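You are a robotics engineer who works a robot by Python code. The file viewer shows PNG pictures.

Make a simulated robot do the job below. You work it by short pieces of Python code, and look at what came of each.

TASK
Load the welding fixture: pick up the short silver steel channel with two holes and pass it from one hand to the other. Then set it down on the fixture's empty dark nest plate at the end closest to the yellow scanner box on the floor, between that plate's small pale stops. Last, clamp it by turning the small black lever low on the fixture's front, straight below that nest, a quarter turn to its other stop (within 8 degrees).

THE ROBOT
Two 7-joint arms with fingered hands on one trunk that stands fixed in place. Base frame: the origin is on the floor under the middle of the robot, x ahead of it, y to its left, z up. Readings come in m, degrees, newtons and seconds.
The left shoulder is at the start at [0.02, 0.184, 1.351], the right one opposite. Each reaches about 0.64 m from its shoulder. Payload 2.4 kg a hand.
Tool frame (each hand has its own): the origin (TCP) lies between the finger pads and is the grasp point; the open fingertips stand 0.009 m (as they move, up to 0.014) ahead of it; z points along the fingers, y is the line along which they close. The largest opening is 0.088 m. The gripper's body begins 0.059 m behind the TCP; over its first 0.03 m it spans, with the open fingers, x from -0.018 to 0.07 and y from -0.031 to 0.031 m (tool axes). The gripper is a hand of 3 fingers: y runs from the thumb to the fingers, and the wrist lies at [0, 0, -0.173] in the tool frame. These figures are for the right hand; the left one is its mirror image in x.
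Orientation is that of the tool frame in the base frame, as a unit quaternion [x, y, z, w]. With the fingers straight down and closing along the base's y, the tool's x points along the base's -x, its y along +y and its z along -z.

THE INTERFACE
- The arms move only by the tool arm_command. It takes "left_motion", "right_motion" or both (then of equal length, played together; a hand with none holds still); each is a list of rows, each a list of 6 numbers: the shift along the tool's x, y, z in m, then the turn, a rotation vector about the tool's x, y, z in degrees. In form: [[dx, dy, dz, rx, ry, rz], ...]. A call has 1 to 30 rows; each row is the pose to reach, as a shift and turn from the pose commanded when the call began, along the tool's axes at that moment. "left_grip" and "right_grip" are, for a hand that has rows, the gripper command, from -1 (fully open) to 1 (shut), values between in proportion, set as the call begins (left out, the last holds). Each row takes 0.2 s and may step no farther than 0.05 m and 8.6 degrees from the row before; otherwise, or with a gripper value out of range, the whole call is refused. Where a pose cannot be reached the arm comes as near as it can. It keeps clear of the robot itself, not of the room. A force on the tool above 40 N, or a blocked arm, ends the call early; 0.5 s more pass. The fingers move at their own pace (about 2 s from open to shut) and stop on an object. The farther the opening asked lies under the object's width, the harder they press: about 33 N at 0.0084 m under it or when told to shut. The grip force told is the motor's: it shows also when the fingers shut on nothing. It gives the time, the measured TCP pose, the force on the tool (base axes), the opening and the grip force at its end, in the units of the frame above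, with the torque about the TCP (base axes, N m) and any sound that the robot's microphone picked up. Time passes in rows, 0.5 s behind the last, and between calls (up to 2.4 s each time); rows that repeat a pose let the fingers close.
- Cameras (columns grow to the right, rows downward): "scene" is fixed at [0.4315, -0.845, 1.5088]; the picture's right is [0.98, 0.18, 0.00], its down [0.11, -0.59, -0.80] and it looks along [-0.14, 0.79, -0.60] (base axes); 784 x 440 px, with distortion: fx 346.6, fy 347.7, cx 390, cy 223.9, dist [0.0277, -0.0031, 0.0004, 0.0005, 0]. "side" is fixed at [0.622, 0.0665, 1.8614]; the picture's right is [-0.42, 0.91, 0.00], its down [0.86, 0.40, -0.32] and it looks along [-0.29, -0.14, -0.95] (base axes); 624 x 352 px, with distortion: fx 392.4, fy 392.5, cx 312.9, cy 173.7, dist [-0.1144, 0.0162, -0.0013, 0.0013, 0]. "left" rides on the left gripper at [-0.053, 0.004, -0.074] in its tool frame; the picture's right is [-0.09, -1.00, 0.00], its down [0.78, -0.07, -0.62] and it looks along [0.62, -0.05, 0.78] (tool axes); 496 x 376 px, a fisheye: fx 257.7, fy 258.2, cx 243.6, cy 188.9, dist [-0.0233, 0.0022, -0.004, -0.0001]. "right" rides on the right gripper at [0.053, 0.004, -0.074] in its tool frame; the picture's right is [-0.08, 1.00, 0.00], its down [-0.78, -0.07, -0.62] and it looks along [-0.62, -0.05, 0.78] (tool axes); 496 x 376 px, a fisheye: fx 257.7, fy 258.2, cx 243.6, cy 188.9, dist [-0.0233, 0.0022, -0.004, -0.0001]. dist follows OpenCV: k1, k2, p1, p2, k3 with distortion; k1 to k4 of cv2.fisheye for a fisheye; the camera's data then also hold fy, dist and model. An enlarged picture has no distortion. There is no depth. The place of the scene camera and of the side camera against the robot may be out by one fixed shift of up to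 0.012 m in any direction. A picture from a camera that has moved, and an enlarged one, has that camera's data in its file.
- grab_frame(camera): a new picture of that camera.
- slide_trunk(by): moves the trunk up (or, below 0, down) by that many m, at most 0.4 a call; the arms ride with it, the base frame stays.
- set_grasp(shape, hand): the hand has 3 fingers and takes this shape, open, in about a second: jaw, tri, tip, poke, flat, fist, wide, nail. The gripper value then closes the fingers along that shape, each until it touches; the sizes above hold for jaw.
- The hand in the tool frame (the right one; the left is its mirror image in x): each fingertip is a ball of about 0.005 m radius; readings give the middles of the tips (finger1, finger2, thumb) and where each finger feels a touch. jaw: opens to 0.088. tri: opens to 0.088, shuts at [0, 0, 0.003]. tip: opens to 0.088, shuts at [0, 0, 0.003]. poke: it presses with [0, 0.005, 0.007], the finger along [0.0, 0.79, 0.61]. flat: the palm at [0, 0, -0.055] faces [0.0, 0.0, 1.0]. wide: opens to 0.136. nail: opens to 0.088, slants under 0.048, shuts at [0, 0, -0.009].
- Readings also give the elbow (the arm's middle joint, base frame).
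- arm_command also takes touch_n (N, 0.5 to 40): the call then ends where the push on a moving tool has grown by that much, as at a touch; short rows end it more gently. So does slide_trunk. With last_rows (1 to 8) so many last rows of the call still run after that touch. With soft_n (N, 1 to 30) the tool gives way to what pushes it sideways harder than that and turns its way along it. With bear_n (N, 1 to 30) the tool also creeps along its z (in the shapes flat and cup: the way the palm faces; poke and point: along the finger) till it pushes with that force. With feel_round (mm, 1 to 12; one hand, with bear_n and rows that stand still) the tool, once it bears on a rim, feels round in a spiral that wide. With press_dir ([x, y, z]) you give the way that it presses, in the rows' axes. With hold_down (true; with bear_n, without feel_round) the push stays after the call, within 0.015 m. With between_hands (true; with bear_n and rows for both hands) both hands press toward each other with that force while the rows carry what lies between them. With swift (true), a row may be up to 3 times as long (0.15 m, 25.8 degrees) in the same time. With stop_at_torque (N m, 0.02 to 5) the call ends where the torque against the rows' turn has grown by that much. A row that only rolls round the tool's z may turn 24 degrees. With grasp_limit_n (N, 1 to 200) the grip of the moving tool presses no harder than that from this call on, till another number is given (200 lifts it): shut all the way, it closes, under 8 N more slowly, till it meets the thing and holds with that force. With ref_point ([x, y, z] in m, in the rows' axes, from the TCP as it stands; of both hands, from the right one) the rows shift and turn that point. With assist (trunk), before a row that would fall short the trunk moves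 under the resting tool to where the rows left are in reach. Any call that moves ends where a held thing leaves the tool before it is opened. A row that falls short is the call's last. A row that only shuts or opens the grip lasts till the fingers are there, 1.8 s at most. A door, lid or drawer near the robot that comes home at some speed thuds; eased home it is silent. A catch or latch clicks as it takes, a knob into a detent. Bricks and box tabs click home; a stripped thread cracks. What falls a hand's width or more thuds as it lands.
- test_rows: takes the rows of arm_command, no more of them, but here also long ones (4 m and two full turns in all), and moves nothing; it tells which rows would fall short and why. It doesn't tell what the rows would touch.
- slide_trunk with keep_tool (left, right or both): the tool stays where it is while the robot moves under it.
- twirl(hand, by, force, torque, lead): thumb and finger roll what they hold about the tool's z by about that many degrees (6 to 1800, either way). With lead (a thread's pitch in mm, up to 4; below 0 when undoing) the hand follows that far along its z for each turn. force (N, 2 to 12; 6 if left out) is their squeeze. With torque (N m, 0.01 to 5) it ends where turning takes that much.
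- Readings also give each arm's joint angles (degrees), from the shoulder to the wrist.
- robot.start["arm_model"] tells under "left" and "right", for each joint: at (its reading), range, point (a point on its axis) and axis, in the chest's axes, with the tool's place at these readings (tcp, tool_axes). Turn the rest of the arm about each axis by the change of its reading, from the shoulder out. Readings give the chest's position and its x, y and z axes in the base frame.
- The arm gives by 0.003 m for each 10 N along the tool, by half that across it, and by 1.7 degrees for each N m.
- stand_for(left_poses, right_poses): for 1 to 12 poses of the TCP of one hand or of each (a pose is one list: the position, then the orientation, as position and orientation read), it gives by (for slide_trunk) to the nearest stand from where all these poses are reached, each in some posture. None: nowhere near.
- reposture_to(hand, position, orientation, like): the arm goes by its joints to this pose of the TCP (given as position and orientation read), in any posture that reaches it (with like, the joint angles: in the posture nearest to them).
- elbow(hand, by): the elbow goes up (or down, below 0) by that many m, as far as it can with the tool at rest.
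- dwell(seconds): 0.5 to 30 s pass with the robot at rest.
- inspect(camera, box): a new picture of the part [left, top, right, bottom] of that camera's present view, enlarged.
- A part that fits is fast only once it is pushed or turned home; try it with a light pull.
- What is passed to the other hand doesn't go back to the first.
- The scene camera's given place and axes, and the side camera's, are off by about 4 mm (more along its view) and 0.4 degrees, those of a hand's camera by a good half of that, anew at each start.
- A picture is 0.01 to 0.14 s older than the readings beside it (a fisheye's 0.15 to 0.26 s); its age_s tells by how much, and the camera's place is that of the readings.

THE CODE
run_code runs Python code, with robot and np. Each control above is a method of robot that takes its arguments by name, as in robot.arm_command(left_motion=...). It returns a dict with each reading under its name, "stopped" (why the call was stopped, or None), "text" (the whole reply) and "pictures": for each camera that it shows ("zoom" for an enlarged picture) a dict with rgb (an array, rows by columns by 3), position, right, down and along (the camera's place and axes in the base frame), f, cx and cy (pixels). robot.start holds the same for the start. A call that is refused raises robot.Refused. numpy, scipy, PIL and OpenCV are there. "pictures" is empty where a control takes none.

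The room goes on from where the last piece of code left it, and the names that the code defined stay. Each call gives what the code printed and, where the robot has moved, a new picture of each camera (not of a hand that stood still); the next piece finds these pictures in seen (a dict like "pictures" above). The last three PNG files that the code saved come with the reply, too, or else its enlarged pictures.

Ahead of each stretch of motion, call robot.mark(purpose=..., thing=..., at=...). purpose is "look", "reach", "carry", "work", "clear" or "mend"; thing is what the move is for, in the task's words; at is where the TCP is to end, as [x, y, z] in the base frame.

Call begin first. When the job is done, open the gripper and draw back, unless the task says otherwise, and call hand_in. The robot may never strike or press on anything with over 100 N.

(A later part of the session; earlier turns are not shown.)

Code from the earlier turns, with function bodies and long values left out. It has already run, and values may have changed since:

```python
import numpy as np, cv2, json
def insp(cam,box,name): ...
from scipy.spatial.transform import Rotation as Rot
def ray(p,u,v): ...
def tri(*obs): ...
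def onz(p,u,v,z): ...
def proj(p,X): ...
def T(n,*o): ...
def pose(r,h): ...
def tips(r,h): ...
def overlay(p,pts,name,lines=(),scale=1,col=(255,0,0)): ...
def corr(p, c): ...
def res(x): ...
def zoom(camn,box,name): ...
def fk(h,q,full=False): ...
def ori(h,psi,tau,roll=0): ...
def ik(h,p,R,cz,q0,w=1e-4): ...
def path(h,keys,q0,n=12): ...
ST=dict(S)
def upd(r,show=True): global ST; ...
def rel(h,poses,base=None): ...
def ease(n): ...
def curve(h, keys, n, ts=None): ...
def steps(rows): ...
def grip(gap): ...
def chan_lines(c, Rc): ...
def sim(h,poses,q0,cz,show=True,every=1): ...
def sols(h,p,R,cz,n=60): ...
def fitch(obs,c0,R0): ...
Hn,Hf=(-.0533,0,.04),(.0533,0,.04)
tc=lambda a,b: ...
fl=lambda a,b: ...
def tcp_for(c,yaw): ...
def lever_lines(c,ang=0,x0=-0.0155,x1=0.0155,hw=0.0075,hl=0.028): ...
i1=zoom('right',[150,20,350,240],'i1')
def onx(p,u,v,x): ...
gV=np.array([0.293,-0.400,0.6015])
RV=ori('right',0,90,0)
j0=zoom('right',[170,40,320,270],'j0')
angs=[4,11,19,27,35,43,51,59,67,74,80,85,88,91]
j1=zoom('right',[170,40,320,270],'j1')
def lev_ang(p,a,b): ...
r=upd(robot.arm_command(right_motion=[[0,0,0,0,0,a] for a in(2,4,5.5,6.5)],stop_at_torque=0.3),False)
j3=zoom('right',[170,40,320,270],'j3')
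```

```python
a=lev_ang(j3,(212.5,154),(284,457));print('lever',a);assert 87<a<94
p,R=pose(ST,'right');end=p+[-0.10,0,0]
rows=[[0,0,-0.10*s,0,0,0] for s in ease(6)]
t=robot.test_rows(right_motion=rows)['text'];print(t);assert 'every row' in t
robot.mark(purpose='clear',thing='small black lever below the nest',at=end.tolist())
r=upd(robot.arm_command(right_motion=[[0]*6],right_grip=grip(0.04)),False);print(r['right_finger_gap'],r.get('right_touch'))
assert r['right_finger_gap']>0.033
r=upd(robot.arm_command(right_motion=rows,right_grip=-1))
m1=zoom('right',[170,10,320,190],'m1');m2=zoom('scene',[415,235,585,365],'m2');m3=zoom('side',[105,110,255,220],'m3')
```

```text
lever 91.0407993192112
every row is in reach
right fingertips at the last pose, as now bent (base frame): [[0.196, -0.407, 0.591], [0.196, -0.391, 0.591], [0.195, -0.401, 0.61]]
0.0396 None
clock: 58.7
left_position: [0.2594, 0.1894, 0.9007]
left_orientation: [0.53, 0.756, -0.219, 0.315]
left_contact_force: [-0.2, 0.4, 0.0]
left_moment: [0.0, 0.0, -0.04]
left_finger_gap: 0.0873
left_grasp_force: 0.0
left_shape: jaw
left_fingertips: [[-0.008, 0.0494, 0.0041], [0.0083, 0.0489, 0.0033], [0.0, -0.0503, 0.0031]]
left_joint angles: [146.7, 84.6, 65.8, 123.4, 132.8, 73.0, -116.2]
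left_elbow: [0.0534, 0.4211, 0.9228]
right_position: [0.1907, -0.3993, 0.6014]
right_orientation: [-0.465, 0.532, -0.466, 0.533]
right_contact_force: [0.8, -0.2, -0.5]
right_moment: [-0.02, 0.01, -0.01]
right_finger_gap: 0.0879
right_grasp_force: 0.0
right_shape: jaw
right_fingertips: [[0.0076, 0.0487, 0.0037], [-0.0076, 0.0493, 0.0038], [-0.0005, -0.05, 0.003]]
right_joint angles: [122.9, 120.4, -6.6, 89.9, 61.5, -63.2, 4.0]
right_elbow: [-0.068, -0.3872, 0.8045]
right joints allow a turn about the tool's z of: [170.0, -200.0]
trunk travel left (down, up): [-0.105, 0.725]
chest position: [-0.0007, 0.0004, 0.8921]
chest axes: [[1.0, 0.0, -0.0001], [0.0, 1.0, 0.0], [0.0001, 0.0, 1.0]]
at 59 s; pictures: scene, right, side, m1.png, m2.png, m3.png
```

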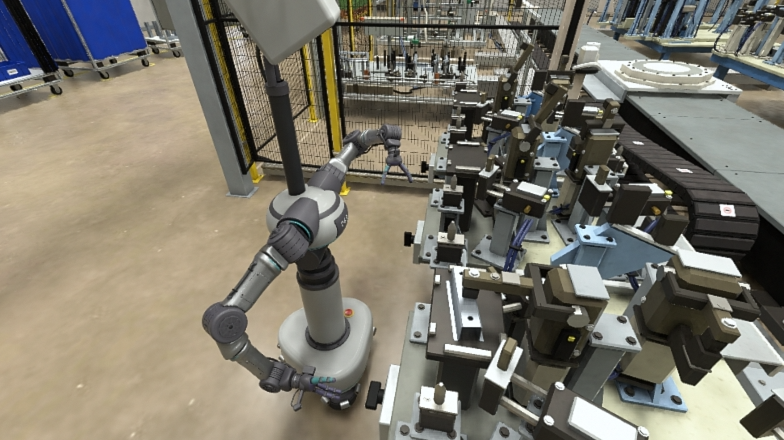

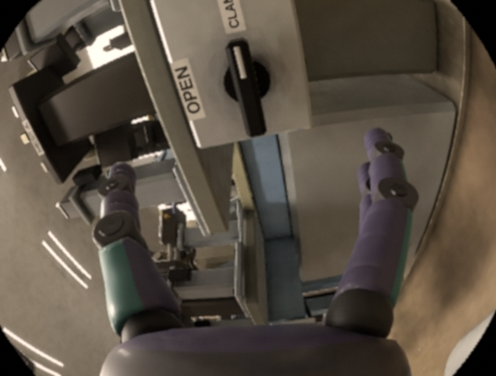

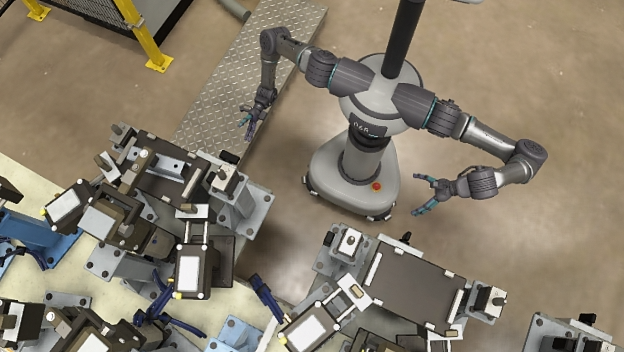

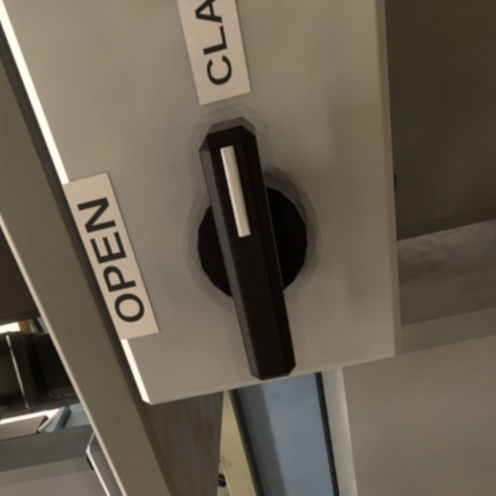

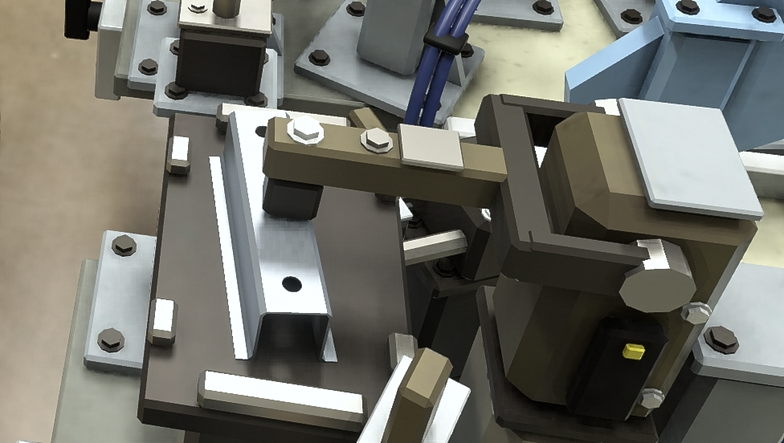

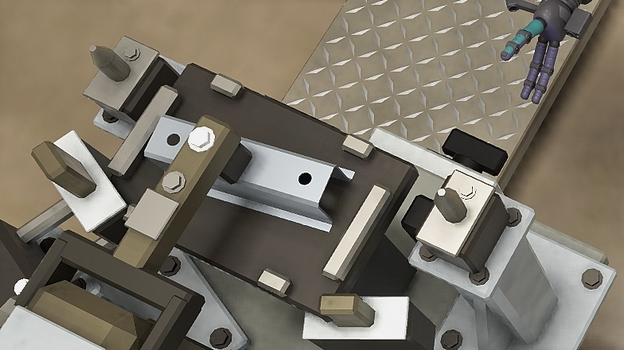

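```python
print('lever',lev_ang(m1,(226.5,146),(275,378)))
obs=[(m2,292,283.5,Hn),(m2,263,312,tc(-1,1)),(m2,327,314,tc(-1,-1)),(m2,234,358,fl(-1,1)),(m2,337,361,fl(-1,-1)),(m2,209,157,fl(1,1)),
(m3,172.5,140,Hn),(m3,305,179,Hf),(m3,163,117,tc(-1,1)),(m3,146,148,tc(-1,-1)),(m3,329,231,fl(1,-1))]
cF,RF=fitch(obs,np.array([.482,-.4,.98]),Rot.from_euler('z',98,degrees=True))
print(np.array([cF+RF.apply(fl(a,b)) for a in(-1,1) for b in(-1,1)]))
```

```text
lever 89.8022678787952
centre of underside [ 0.4818 -0.3997  0.9809] yaw,pitch,roll [98.  0. -0.] res [0.7 1.3 0.6 0.9 0.9 0.8 1.4 0.6 1.2 1.5 0.4]
[[ 0.5163 -0.4656  0.9824]
 [ 0.4668 -0.4725  0.9824]
 [ 0.4968 -0.3269  0.9824]
 [ 0.4473 -0.3339  0.9824]]
at 59 s; pictures: none, as the robot has not moved
```

Request:
hand_in()

```text
Handed in.
```

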